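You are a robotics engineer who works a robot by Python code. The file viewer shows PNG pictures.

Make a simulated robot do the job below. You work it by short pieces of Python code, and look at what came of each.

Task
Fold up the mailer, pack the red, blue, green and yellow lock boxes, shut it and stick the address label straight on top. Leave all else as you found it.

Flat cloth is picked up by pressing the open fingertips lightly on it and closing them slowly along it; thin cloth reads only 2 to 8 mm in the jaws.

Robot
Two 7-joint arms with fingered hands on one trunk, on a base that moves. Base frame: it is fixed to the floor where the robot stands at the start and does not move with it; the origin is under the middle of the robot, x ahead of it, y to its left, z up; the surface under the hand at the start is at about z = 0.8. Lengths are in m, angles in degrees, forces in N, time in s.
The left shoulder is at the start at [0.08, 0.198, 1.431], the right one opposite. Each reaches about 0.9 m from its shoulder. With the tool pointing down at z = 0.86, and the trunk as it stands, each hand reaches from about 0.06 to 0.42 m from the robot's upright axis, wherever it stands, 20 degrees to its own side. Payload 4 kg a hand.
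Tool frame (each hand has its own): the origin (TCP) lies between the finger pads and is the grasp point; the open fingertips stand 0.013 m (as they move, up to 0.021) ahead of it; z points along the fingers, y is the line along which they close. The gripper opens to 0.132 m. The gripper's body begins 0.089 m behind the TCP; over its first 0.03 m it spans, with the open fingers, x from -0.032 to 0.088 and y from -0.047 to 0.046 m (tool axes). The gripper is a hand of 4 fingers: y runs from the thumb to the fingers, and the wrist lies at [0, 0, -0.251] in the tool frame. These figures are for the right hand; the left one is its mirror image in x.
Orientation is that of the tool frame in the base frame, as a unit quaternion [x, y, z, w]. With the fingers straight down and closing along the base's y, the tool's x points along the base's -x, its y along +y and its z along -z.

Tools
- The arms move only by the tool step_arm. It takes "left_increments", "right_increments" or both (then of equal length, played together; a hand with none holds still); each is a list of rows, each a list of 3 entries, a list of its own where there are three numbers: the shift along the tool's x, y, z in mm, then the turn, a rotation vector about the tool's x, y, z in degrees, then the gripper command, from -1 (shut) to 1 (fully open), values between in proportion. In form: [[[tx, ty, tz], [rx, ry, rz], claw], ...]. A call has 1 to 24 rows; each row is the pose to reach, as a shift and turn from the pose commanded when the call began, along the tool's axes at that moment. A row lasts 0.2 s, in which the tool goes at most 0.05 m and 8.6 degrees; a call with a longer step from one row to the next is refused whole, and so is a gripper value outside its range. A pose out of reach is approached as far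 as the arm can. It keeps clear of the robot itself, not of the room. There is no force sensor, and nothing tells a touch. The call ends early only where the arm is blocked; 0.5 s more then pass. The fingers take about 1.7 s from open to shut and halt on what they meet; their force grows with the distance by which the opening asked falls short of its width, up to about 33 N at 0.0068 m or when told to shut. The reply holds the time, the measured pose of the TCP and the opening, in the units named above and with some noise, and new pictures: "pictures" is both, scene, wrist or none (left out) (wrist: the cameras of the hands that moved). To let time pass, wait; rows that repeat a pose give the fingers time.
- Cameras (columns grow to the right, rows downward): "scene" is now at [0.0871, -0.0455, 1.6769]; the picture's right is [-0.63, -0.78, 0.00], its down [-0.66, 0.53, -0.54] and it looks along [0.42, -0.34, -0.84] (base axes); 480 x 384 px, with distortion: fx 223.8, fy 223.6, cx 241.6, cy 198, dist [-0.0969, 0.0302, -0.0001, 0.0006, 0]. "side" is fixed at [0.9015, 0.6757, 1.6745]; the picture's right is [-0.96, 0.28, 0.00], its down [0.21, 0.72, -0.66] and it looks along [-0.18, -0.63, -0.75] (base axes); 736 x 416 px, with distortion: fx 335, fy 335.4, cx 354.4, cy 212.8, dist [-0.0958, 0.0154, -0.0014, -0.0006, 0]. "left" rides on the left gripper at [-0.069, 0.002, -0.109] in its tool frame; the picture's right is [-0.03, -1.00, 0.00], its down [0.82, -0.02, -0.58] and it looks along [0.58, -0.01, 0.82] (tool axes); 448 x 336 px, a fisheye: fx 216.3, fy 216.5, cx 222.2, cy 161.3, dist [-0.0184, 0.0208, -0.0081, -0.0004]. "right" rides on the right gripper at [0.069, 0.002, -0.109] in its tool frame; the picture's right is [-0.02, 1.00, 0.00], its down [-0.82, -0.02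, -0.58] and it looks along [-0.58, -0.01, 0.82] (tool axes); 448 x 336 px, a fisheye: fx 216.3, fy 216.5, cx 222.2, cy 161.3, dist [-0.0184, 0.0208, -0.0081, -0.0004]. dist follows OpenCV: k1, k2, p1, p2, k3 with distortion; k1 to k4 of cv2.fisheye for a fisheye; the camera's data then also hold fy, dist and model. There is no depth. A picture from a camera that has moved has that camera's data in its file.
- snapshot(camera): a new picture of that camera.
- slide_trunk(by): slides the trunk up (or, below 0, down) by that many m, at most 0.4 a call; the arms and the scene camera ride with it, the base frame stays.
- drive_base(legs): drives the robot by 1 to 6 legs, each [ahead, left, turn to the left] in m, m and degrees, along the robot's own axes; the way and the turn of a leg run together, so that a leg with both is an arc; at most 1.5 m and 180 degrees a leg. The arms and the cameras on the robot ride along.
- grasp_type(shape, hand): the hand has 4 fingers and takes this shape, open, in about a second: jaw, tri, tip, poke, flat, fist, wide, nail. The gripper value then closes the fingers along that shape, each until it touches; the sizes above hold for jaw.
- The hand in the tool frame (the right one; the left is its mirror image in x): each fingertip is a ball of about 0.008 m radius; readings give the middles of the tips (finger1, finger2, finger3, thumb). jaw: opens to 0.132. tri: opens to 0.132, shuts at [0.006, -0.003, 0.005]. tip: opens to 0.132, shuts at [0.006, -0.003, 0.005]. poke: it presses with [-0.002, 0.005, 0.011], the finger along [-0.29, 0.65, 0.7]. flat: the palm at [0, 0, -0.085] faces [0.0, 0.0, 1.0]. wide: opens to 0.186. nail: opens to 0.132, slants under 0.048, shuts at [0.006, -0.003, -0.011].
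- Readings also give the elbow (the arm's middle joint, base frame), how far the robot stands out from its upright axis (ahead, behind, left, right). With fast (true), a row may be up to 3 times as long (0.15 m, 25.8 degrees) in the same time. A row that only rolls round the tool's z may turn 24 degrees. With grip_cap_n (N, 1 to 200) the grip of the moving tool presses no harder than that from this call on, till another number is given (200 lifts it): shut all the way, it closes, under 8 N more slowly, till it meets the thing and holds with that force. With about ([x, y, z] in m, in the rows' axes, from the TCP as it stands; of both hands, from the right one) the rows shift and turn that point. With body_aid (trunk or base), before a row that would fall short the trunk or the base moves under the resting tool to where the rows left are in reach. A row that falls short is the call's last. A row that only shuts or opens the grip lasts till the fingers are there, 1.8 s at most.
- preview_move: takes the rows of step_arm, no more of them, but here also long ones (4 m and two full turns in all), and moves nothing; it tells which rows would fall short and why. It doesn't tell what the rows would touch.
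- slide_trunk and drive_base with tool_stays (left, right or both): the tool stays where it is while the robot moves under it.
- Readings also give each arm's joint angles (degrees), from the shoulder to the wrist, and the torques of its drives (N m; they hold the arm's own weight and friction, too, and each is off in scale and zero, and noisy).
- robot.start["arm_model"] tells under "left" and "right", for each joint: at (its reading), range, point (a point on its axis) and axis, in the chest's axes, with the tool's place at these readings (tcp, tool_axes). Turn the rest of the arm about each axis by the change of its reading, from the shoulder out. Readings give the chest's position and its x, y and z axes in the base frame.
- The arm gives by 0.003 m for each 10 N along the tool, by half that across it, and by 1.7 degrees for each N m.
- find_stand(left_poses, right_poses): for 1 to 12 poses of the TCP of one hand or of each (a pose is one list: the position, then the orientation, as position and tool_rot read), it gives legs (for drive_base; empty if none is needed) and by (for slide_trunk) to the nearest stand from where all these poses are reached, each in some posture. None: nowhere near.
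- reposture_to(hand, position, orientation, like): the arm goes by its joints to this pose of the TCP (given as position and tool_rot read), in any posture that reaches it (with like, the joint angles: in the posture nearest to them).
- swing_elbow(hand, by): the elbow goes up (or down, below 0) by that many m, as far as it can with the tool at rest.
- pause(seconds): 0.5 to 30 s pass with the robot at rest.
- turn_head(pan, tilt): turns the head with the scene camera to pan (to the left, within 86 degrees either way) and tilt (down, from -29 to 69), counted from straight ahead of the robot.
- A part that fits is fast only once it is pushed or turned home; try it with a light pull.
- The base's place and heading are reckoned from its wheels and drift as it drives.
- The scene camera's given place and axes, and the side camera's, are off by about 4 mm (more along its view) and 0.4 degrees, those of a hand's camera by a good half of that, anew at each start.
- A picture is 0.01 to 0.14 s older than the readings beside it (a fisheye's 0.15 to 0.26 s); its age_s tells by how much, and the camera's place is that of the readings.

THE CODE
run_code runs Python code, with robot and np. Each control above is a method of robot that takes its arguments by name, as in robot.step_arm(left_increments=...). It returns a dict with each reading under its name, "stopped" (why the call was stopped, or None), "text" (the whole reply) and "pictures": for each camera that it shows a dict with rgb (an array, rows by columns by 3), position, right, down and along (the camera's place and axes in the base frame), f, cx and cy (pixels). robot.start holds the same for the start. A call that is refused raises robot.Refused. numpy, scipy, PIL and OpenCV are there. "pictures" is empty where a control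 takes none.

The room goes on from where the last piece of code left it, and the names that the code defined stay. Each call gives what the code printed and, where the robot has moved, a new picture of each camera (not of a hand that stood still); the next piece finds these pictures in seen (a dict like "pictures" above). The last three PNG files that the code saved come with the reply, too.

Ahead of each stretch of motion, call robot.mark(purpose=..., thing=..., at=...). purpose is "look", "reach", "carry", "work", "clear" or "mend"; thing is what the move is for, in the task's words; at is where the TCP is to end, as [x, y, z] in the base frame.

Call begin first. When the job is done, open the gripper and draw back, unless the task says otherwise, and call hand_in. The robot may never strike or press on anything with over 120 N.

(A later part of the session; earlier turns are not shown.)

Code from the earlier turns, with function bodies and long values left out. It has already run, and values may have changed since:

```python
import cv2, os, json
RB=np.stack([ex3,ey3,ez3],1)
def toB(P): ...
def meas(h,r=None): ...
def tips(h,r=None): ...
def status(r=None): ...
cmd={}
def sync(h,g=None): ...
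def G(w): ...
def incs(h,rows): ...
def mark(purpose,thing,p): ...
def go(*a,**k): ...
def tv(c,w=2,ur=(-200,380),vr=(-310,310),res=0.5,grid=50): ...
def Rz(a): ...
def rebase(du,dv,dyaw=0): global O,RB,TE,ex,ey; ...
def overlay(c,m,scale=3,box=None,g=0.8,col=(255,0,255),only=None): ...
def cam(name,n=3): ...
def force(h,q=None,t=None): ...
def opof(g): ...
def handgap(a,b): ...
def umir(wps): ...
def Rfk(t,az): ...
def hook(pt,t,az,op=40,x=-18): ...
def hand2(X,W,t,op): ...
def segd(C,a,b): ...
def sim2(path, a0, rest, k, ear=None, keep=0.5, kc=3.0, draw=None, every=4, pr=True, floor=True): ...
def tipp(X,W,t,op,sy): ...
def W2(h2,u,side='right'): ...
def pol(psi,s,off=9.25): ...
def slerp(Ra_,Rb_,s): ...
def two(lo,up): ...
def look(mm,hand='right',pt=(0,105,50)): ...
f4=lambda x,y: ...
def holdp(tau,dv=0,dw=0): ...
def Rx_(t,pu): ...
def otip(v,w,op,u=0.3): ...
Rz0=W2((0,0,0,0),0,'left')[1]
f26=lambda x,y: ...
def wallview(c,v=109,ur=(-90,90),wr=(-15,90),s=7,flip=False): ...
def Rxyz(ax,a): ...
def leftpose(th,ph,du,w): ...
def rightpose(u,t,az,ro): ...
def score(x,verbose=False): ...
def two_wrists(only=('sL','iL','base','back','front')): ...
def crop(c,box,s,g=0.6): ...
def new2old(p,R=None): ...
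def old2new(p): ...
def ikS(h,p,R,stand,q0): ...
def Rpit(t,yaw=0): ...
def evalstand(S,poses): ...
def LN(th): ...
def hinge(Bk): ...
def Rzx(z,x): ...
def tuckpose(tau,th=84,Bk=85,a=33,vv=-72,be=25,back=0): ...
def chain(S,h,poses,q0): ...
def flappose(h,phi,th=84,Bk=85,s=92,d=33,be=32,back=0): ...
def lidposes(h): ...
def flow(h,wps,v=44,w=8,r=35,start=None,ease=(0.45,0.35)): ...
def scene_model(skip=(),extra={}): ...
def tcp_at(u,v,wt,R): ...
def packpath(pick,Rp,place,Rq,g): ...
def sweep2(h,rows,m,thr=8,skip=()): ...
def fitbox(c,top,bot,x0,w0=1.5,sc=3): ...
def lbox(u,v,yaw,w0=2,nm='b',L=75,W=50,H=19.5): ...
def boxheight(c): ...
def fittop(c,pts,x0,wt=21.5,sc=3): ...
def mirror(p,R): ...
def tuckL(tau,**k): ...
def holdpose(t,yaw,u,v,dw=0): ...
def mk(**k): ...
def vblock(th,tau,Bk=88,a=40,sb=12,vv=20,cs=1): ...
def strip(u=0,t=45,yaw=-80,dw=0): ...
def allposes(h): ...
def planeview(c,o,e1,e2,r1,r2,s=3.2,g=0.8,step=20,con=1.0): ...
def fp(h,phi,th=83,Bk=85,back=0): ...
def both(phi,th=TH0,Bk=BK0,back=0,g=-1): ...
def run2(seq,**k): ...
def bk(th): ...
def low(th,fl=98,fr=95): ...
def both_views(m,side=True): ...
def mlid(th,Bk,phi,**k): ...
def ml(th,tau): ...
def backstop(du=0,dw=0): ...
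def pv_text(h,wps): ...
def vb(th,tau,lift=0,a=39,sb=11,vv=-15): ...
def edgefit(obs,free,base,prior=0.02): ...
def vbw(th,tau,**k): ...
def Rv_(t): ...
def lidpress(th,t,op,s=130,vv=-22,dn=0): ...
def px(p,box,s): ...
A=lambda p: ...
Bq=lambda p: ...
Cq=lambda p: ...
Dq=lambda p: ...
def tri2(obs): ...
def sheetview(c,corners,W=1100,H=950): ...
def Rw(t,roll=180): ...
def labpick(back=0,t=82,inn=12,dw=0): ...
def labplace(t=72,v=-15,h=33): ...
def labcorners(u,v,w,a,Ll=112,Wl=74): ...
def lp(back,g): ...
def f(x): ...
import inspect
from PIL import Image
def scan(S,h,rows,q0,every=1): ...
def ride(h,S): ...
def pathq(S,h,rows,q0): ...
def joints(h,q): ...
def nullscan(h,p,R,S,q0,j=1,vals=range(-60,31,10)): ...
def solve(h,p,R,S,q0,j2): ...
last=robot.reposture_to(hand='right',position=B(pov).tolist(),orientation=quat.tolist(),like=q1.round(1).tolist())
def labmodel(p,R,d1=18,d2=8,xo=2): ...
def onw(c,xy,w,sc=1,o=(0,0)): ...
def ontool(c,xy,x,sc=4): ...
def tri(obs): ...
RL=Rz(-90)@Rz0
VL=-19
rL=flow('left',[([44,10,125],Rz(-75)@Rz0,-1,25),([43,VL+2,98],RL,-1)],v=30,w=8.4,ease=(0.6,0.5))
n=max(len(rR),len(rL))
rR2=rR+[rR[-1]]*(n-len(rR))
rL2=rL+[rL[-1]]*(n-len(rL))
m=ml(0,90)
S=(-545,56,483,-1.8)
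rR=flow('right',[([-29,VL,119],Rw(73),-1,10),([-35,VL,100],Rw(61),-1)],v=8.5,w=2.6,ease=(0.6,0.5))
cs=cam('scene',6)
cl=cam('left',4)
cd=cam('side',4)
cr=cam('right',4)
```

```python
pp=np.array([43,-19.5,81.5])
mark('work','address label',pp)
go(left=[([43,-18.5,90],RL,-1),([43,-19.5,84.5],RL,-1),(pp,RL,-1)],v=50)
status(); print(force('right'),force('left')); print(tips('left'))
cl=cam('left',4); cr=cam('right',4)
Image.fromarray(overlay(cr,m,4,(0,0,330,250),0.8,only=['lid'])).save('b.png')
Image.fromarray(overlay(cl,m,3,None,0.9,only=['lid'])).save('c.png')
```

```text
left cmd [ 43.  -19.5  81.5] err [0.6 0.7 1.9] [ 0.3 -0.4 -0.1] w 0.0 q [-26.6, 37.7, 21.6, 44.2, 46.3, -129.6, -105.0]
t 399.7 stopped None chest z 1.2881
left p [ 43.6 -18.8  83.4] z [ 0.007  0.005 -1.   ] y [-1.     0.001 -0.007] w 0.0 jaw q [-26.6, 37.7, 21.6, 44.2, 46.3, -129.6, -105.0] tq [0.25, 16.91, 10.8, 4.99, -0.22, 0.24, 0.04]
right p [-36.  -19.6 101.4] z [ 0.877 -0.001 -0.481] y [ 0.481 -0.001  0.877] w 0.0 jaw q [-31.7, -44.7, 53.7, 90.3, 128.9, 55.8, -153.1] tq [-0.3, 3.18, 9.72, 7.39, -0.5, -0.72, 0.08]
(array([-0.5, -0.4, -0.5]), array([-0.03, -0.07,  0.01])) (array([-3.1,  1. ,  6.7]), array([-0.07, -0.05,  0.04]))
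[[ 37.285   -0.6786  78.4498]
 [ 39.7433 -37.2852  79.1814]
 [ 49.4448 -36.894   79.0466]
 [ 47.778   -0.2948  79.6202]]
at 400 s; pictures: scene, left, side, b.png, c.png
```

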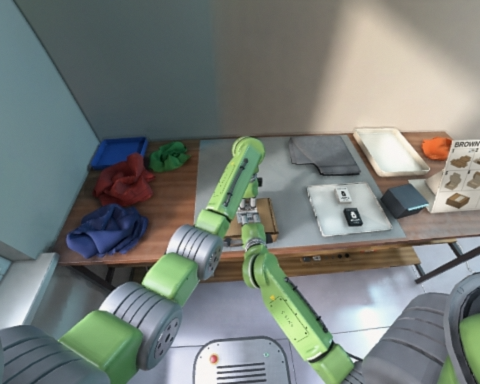

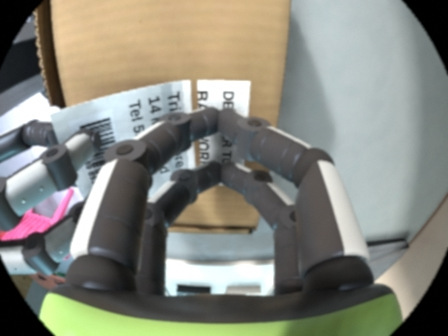

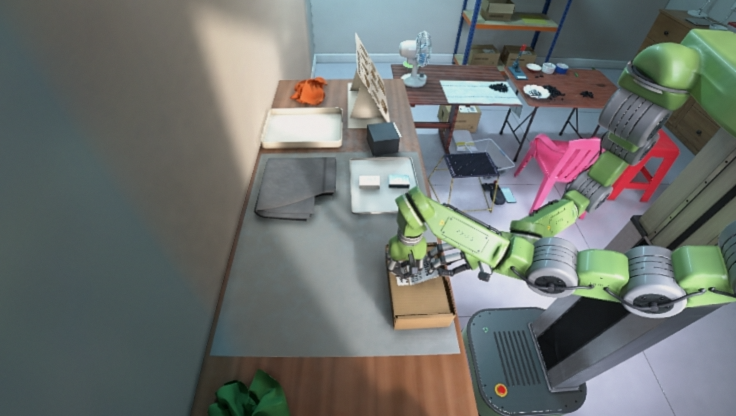

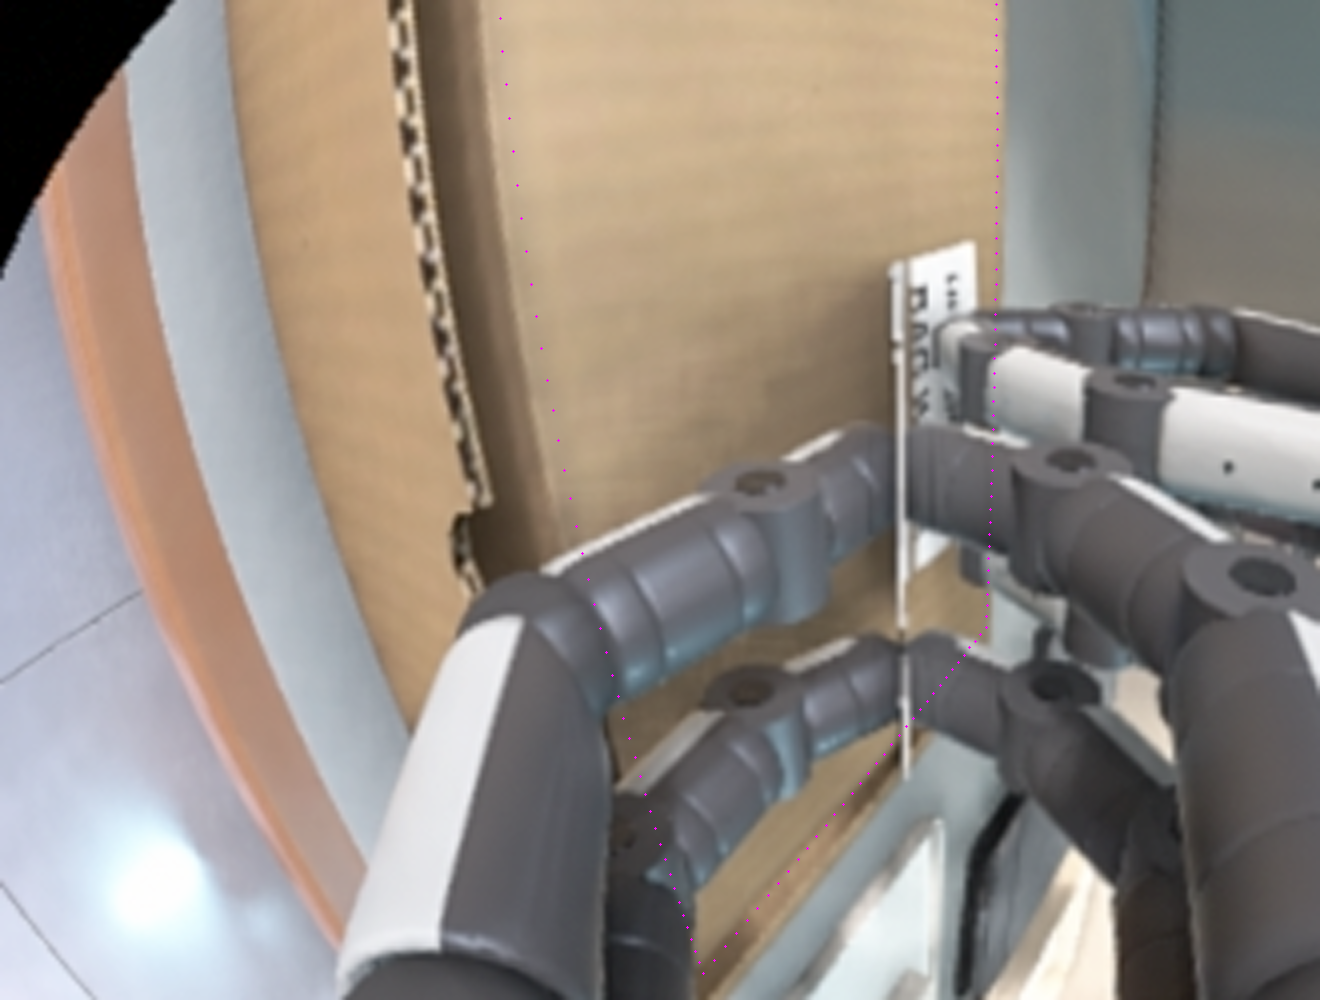

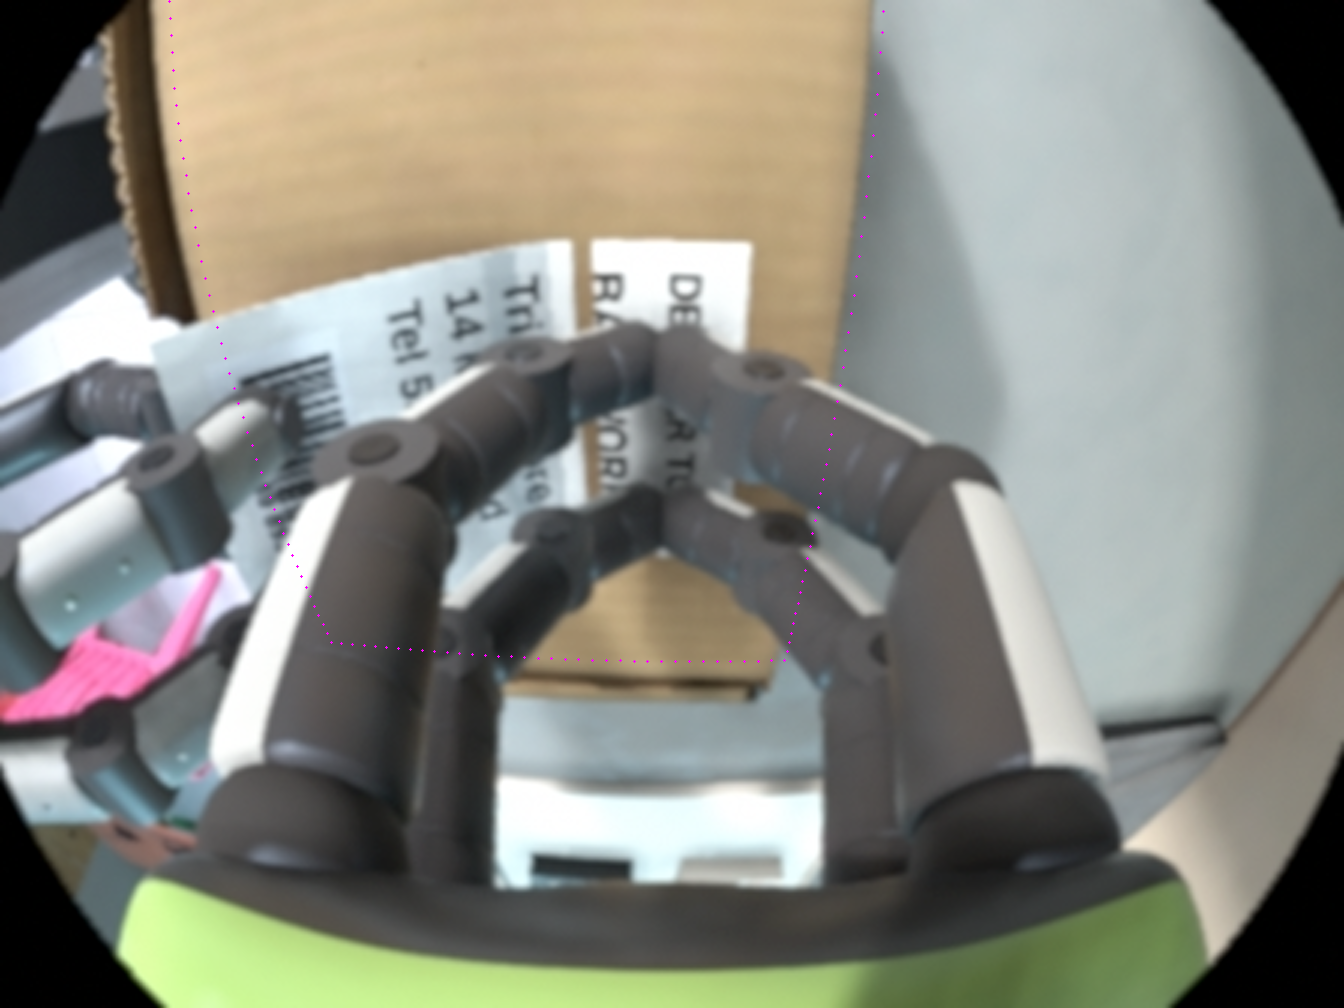

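```python
pr,Rr_,_=cmd['right']; zz=Rr_[:,2]
Rend=Rz(-18)@Rw(72)
pend=np.array([-100,-115,140.])
rel=[(pr+[0,0,0.5],Rr_,G(9)),(pr+[-8,0,1.5],Rr_,G(10)),(pr+[-22,0,4],Rr_,G(10))]
rest=flow('right',[(pr+[-45,-6,14],Rr_,G(14),20),(pend,Rend,G(40))],start=rel[-1],v=32,w=7,ease=(0.6,0.4))
rowsR=rel+rest
sweep2('right',[tuple(cmd['right'])]+rowsR,m,6)
print(pv_text('right',rowsR)); scan(S,'right',rowsR,last['right_joint angles'])
print([handgap((cmd['left'][0],RL,0),(a[0],a[1],opof(a[2])))[0] for a in rowsR])
print(handgap(([-45,-19,80],RL,0),(pend,Rend,40)),handgap(([-45,-19,130],RL,0),(pend,Rend,40)))
```

```text
right [-35. -19. 100.] {'front': (4, 'f+1-1_1'), 'lid': (1, 'f+1-1_1'), 'tuck': (2, 'f+1-1_1')}
right [-35. -19. 100.] {'front': (4, 'f+1-1_1'), 'lid': (1, 'f+1-1_1'), 'tuck': (2, 'f+1-1_1')}
right [-39. -19. 101.] {'front': (4, 'f+1-1_1'), 'lid': (2, 'f+1-1_1'), 'tuck': (2, 'f+1-1_1')}
right [-43. -19. 102.] {'front': (4, 'f+1-1_1'), 'lid': (3, 'f+1-1_1'), 'tuck': (3, 'f+1-1_1')}
right [-50. -19. 103.] {'front': (5, 'f+1-1_1'), 'lid': (6, 'f+1-1_0'), 'tuck': (6, 'f+1-1_0')}
every row is in reach
   ([-35.0, -19.0, 100.0], [-31, -45, 54, 91, 130, 56, -154], 1, np.float64(0.0))
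   ([-43.0, -19.0, 102.0], [-32, -46, 54, 92, 129, 57, -154], 1, np.float64(0.0))
   ([-57.0, -19.0, 104.0], [-34, -49, 54, 94, 127, 58, -152], 2, np.float64(0.0))
   ([-71.0, -23.0, 110.0], [-35, -52, 55, 97, 126, 59, -151], 3, np.float64(0.0))
   ([-84.0, -42.0, 119.0], [-37, -55, 53, 101, 119, 61, -146], 6, np.float64(0.0))
   ([-89.0, -65.0, 126.0], [-37, -55, 51, 103, 112, 63, -140], 8, np.float64(0.0))
   ([-94.0, -89.0, 132.0], [-37, -56, 49, 104, 105, 65, -134], 7, np.float64(0.0))
   ([-98.0, -106.0, 137.0], [-37, -56, 48, 105, 100, 67, -131], 5, np.float64(0.0))
   ([-100.0, -115.0, 140.0], [-37, -56, 47, 105, 98, 68, -129], 3, np.float64(0.0))
[13, 20, 33, 45, 57, 62, 73, 85, 92]
(40, 'body', 'f+1+1_1') (41, 'f+1+1_2', 'f+1+1_1')
at 400 s; pictures: scene, side
```

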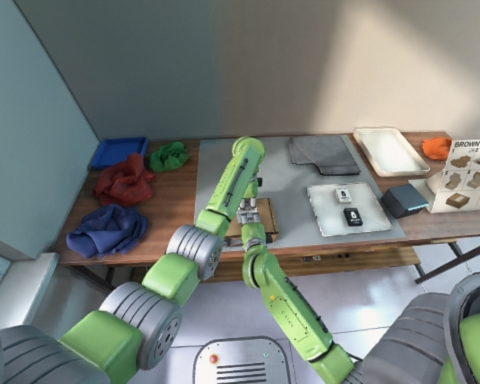

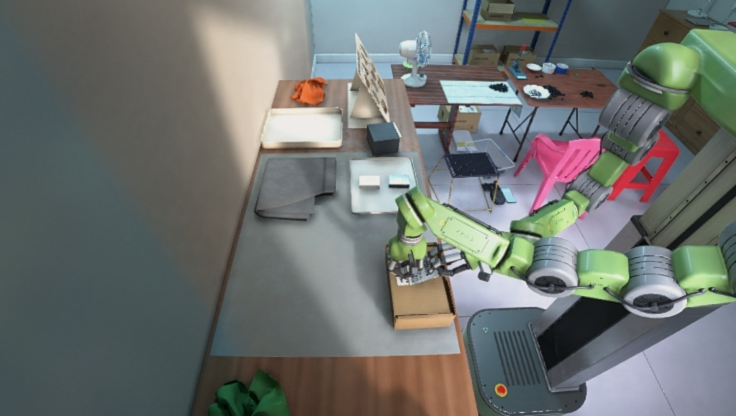

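```python
rel=[(pr,Rr_,G(9)),(pr+[-5,0,1.5],Rr_,G(9)),(pr+[-16,0,3],Rr_,G(9)),(pr+[-30,0,6],Rr_,G(9))]
mark('clear','address label',rel[-1][0])
go(right=rel,v=50)
status(); print(force('right'),force('left')); print(tips('right'))
cl=cam('left',4); cr=cam('right',4)
Image.fromarray(overlay(cr,m,4,(0,0,330,250),0.8,only=['lid'])).save('b.png')
Image.fromarray(overlay(cl,m,3,None,0.9,only=['lid'])).save('c.png')
```

```text
right cmd [-65. -19. 106.] err [-1.4 -1.5  0.6] [ 0.1 -0.3 -0. ] w 0.0086 q [-35.6, -50.2, 53.8, 95.6, 124.8, 58.5, -149.9]
t 401.8 stopped None chest z 1.288
left p [ 44.2 -18.9  83. ] z [ 0.009  0.005 -1.   ] y [-1.     0.001 -0.009] w 0.0 jaw q [-26.6, 37.7, 21.5, 44.2, 46.2, -129.4, -105.2] tq [-0.28, 15.5, 11.24, 5.41, 0.04, -0.03, 0.19]
right p [-66.4 -20.5 106.6] z [ 0.877  0.    -0.48 ] y [ 0.48  -0.002  0.877] w 0.0086 jaw q [-35.6, -50.2, 53.8, 95.6, 124.8, 58.5, -149.9] tq [0.09, 2.03, 9.0, 6.87, -0.5, -0.86, 0.06]
(array([-3.7, -0.6,  1.2]), array([-0.05, -0.01, -0.08])) (array([ 1.2, -0. ,  4.5]), array([ 0.02,  0.11, -0.09]))
[[-57.655   -2.0614 112.7938]
 [-58.1359 -38.5607 112.5275]
 [-68.2484 -39.3282  96.9712]
 [-67.9113  -2.4284  96.9751]]
at 402 s; pictures: scene, right, side, b.png, c.png
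```

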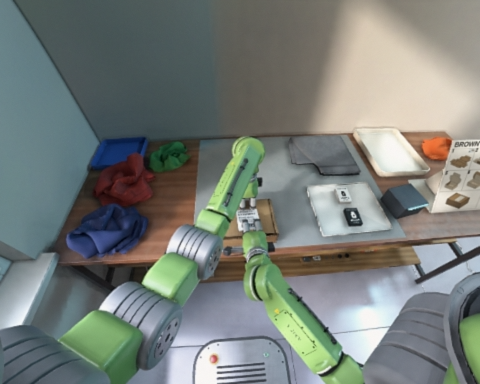

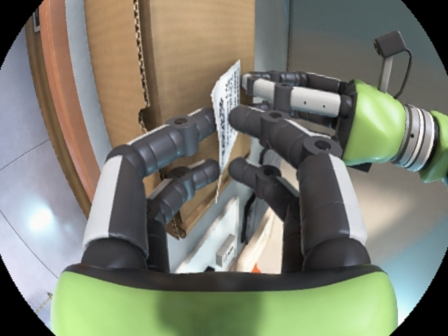

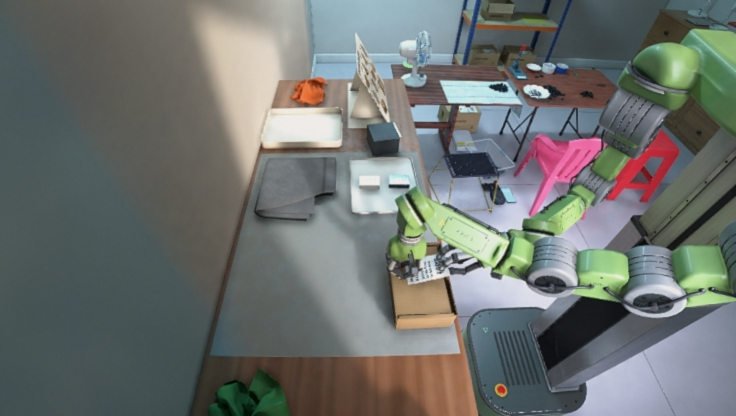

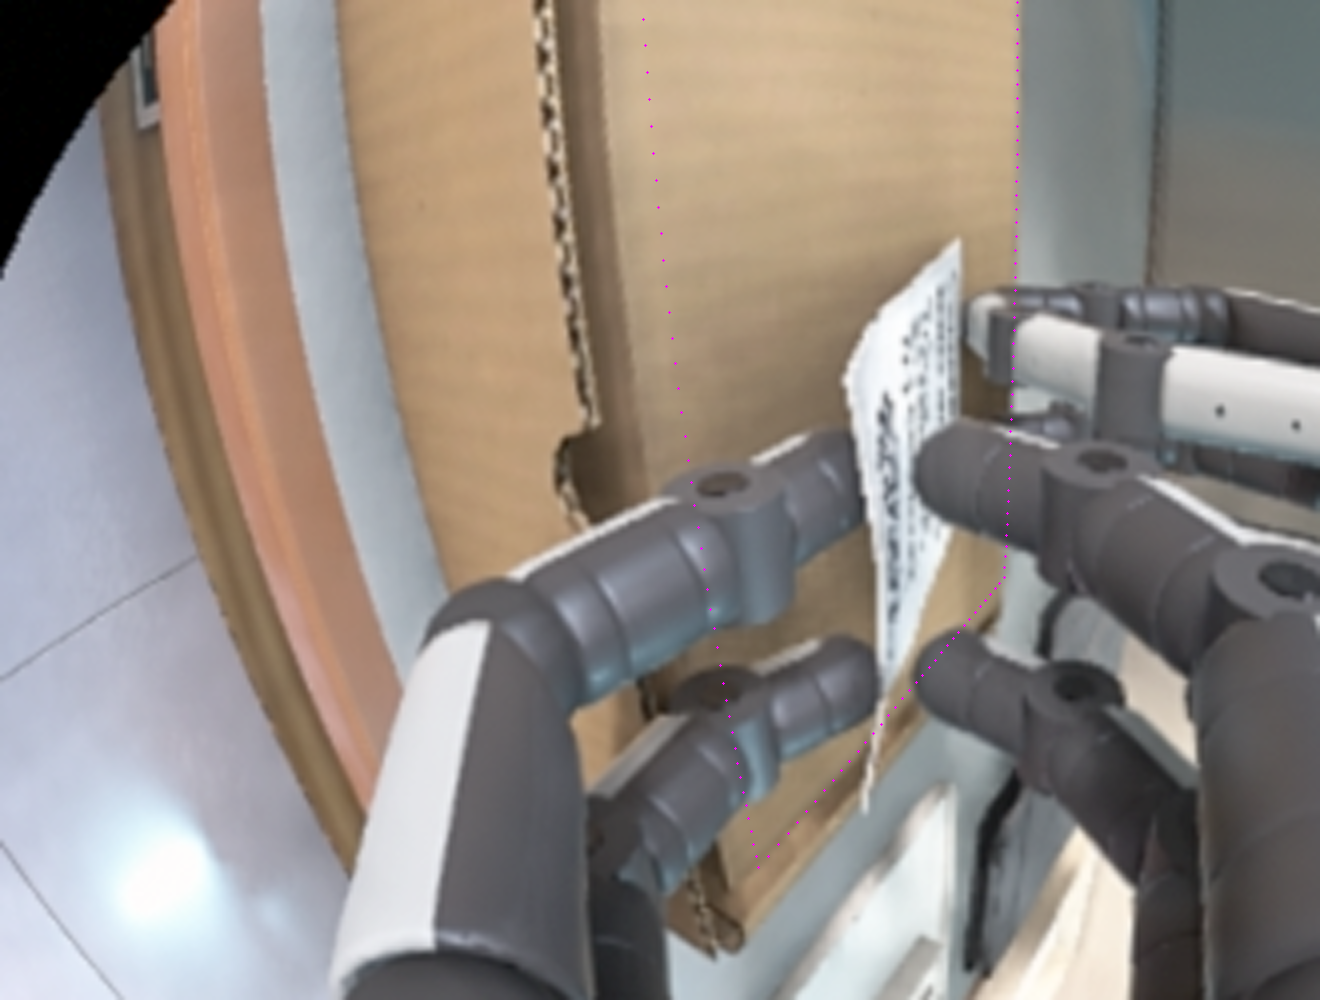

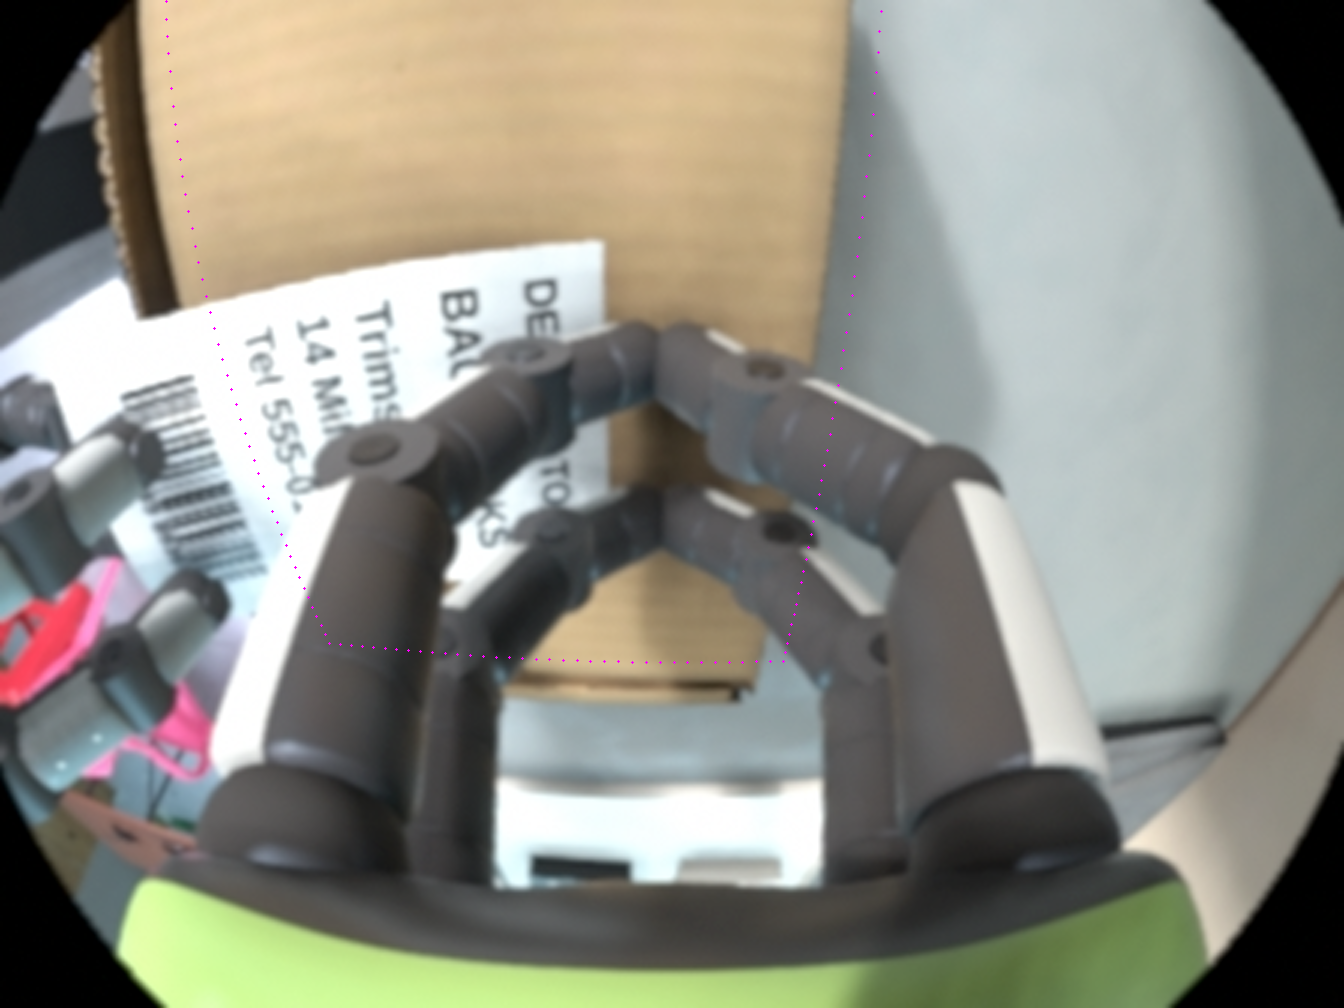

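```python
cl=cam('left',8); cr=cam('right',8); cd=cam('side',8); cs=cam('scene',8)
p,R=meas('right'); p=toB(p); R=RB.T@R
for n,a,b in (('near',(845,380),(135,320)),('far',(960,240),(603,241))):
    X=tri([(cr,a,4),(cl,b,3)]); print(n,X.round(1),(R.T@(X-p)).round(1))
print(last['right_fingertips'])
Image.fromarray(crop(cr,(185,50,275,215),7,1.1)).save('a.png')
Image.fromarray(crop(cl,(0,60,220,230),6,1.2)).save('b.png')
Image.fromarray(np.hstack([crop(cd,(385,235,480,300),10,1.0),cv2.resize(crop(cs,(225,190,280,245),12,1.0),(650,650))])).save('c.png')
print([np.round(force('right')[0],1) for i in range(1)])
```

```text
near [-62.4  14.9  98.5] [35.4 -5.2  7.4]
far [30.7 18.2 74.5] [ 38.8  18.4 100.6]
[[0.0185, 0.0096, 0.0047], [-0.018, 0.0092, 0.0044], [-0.0188, -0.0093, 0.003], [0.0181, -0.0092, 0.0033]]
[array([-3.7, -0.6,  1.2])]
at 402 s; pictures: a.png, b.png, c.png
```

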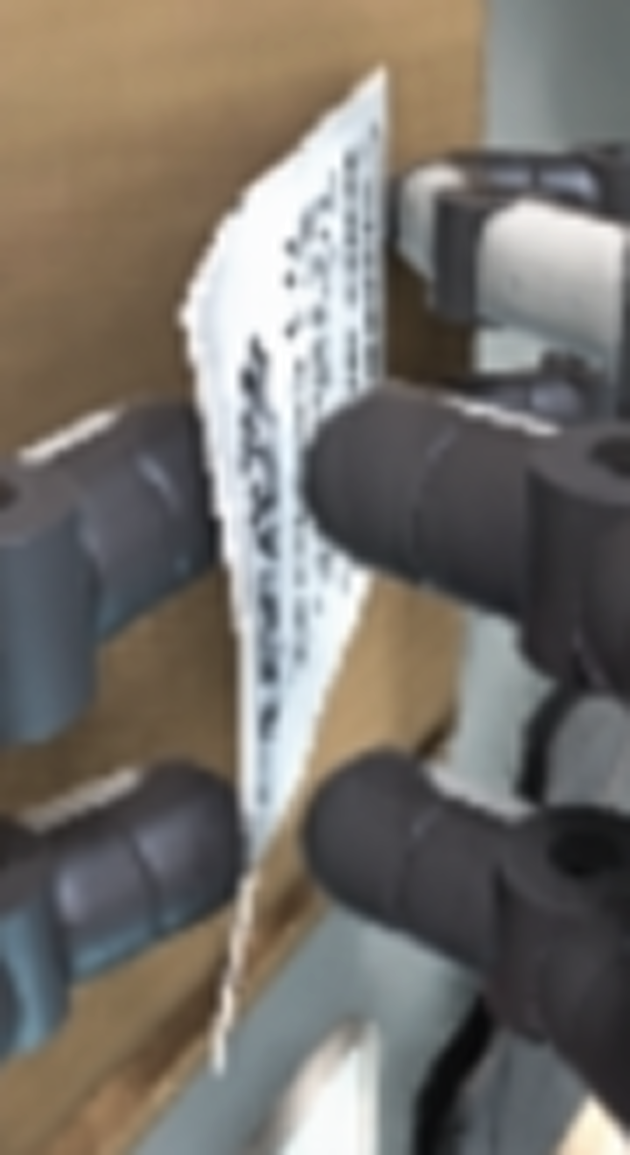

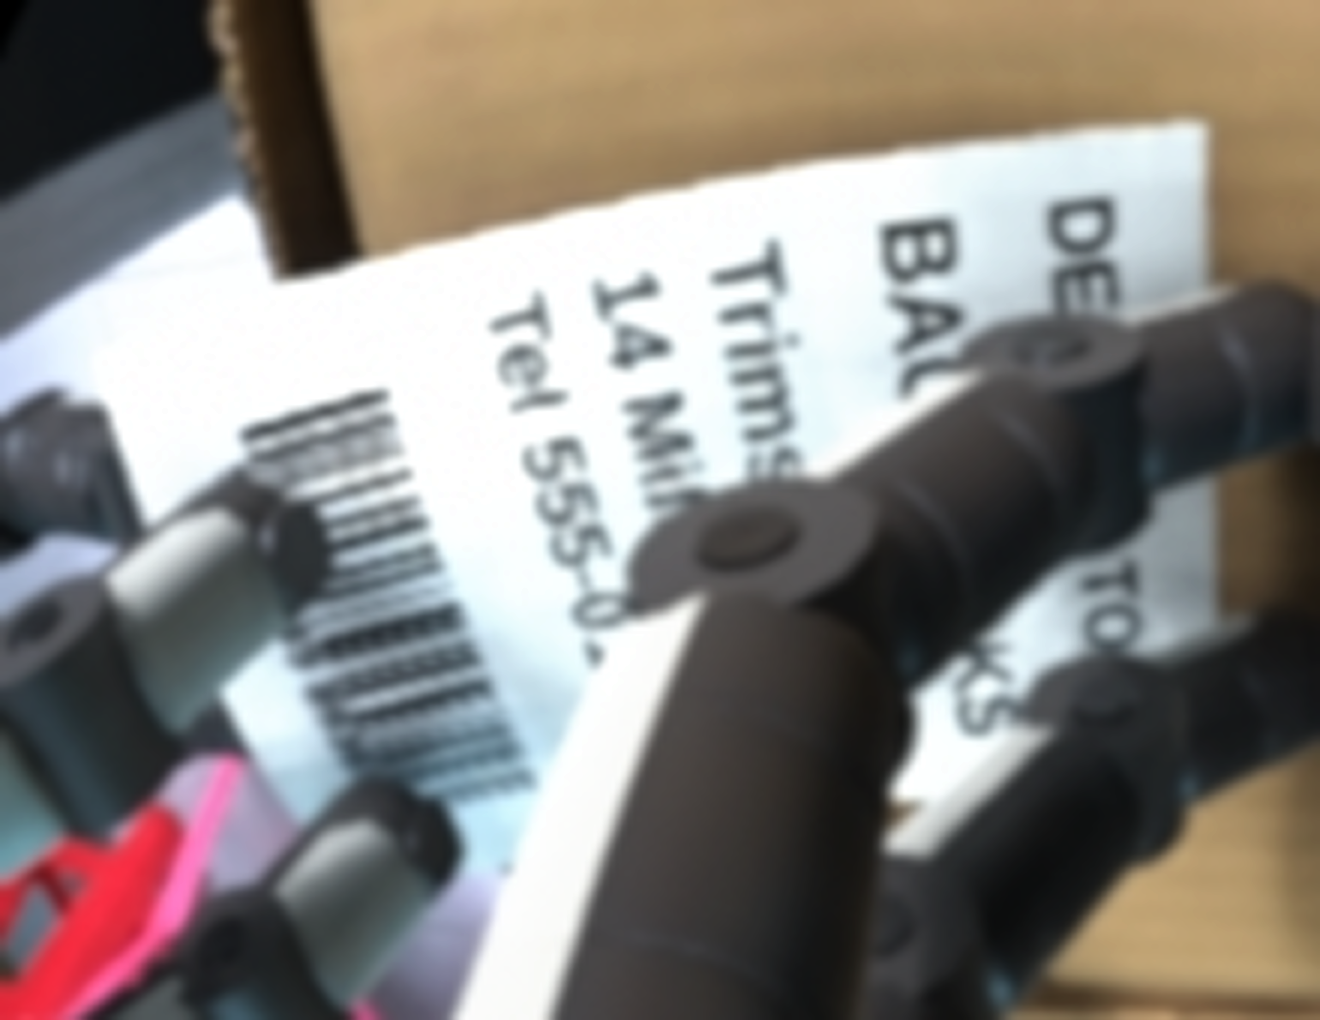

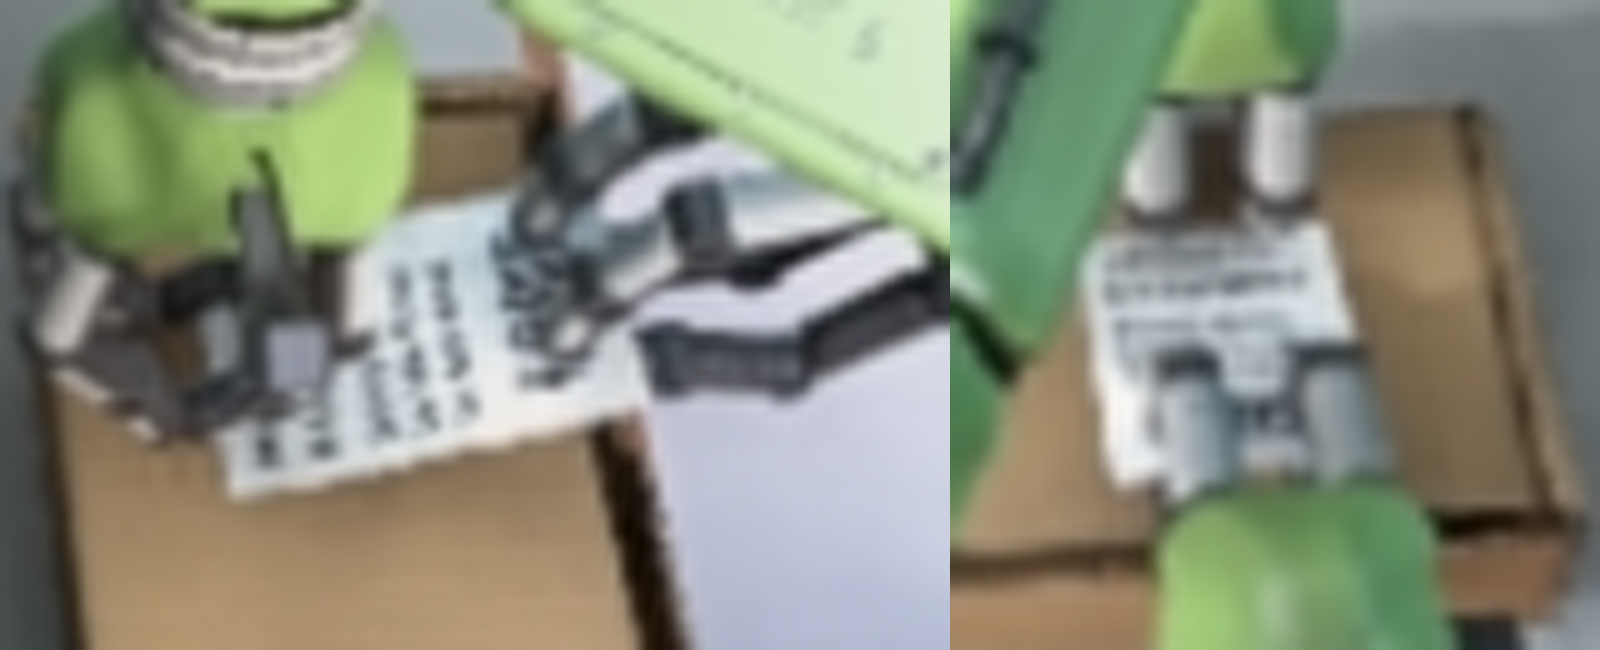

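```python
Image.fromarray(np.hstack([tv(cl,70.5,(-100,110),(-130,130),0.35,25),tv(cr,70.5,(-100,110),(-130,130),0.35,25)])).save('a.png')
for nm,c,sc,pts in (('lid back L',cl,3,[(850,20),(829,220),(813,350),(760,660)]),('lid front L',cl,3,[(139,20),(155,180),(180,300)]),('label far L',cl,3,[(603,243),(606,320),(610,490)])):
    P=np.array([onw(c,x,70.5,sc) for x in pts]); k=np.polyfit(P[:,1],P[:,0],1); print(nm,P[:,:2].round(1).tolist(),'yaw',round(-np.degrees(np.arctan(k[0])),1))
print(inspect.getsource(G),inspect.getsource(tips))
```

```text
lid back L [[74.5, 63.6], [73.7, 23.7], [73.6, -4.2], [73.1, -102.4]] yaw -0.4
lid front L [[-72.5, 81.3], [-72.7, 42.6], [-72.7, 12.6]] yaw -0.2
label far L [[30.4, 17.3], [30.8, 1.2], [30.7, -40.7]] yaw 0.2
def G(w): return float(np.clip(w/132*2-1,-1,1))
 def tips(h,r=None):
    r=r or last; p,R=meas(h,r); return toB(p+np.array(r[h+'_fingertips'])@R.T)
at 402 s; pictures: a.png
```

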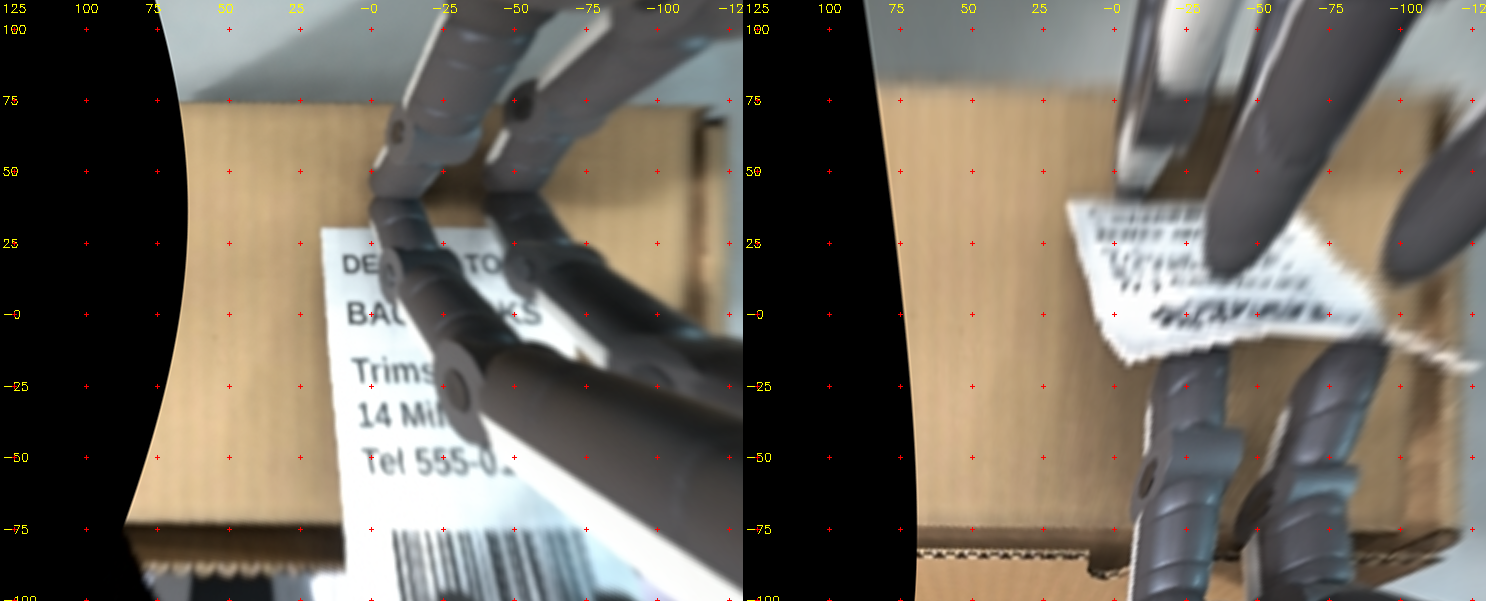

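```python
rebase(-4,0,0); S=(S[0]+4,S[1],S[2],S[3])
pr,Rr_,_=cmd['right']
rR=[(pr,Rr_,-1)]+flow('right',[([-59,VL,128],Rw(76),-1,14),([-29,VL,123],Rw(75),-1,14),([-36,VL,102.5],Rw(67),-1)],start=(pr,Rr_,-1),v=13,w=5,ease=(0.6,0.5))
rL=flow('left',[([49.5,-19.5,101],RL,-1)],v=8)
print(len(rR),len(rL),pv_text('right',rR))
sweep2('right',[tuple(cmd['right'])]+rR,m,5)
print([handgap((rL[-1][0],RL,0),(a[0],a[1],0))[0] for a in rR])
mark('mend','address label',rR[-1][0])
go(left=rL,right=rR,v=50,w=8.6)
status(); print(force('right'),force('left')); print(last['right_fingertips'])
cl=cam('left',4); cr=cam('right',4)
Image.fromarray(np.hstack([tv(cl,70.5,(-100,110),(-130,130),0.35,25),tv(cr,70.5,(-100,110),(-130,130),0.35,25)])).save('a.png')
Image.fromarray(overlay(cr,m,4,(0,0,330,250),0.8,only=['lid'])).save('b.png')
Image.fromarray(overlay(cl,m,3,None,0.9,only=['lid'])).save('c.png')
```

```text
9 4 every row is in reach
right [-36. -19. 102.] {'front': (4, 'f+1-1_1'), 'lid': (4, 'f+1-1_1'), 'tuck': (4, 'f+1-1_1')}
[51, 50, 48, 46, 36, 26, 23, 27, 30]
left cmd [ 49.5 -19.5 101. ] err [-0.5 -0.5 -1. ] [ 0.2 -0.3 -0.1] w 0.0 q [-26.5, 37.8, 23.9, 43.6, 48.5, -132.8, -103.0]
right cmd [-36.  -19.  102.5] err [-1.1 -0.7  0.9] [ 0.1  0.2 -0.1] w 0.0048 q [-33.6, -45.7, 50.4, 91.6, 121.3, 49.7, -142.2]
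t 404.1 stopped None chest z 1.2882
left p [ 49. -20. 100.] z [ 0.005  0.003 -1.   ] y [-1.     0.003 -0.005] w 0.0 jaw q [-26.5, 37.8, 23.9, 43.6, 48.5, -132.8, -103.0] tq [-0.28, 19.08, 13.37, 6.72, -0.09, -0.06, 0.11]
right p [-37.1 -19.7 103.4] z [ 0.919 -0.    -0.394] y [ 0.394 -0.002  0.919] w 0.0048 jaw q [-33.6, -45.7, 50.4, 91.6, 121.3, 49.7, -142.2] tq [-0.93, 2.2, 9.26, 7.57, -0.61, -0.67, 0.07]
(array([ 2.5, -0.7, -1.8]), array([ 0.03, -0.05,  0.09])) (array([ 0.2,  0.2, -0.2]), array([-0.08,  0.07, -0.02]))
[[0.0182, 0.003, 0.0032], [-0.0177, 0.0024, 0.0032], [-0.0184, -0.0067, 0.0026], [0.0182, -0.0082, 0.0032]]
at 404 s; pictures: scene, right, left, side, a.png, b.png, c.png
```

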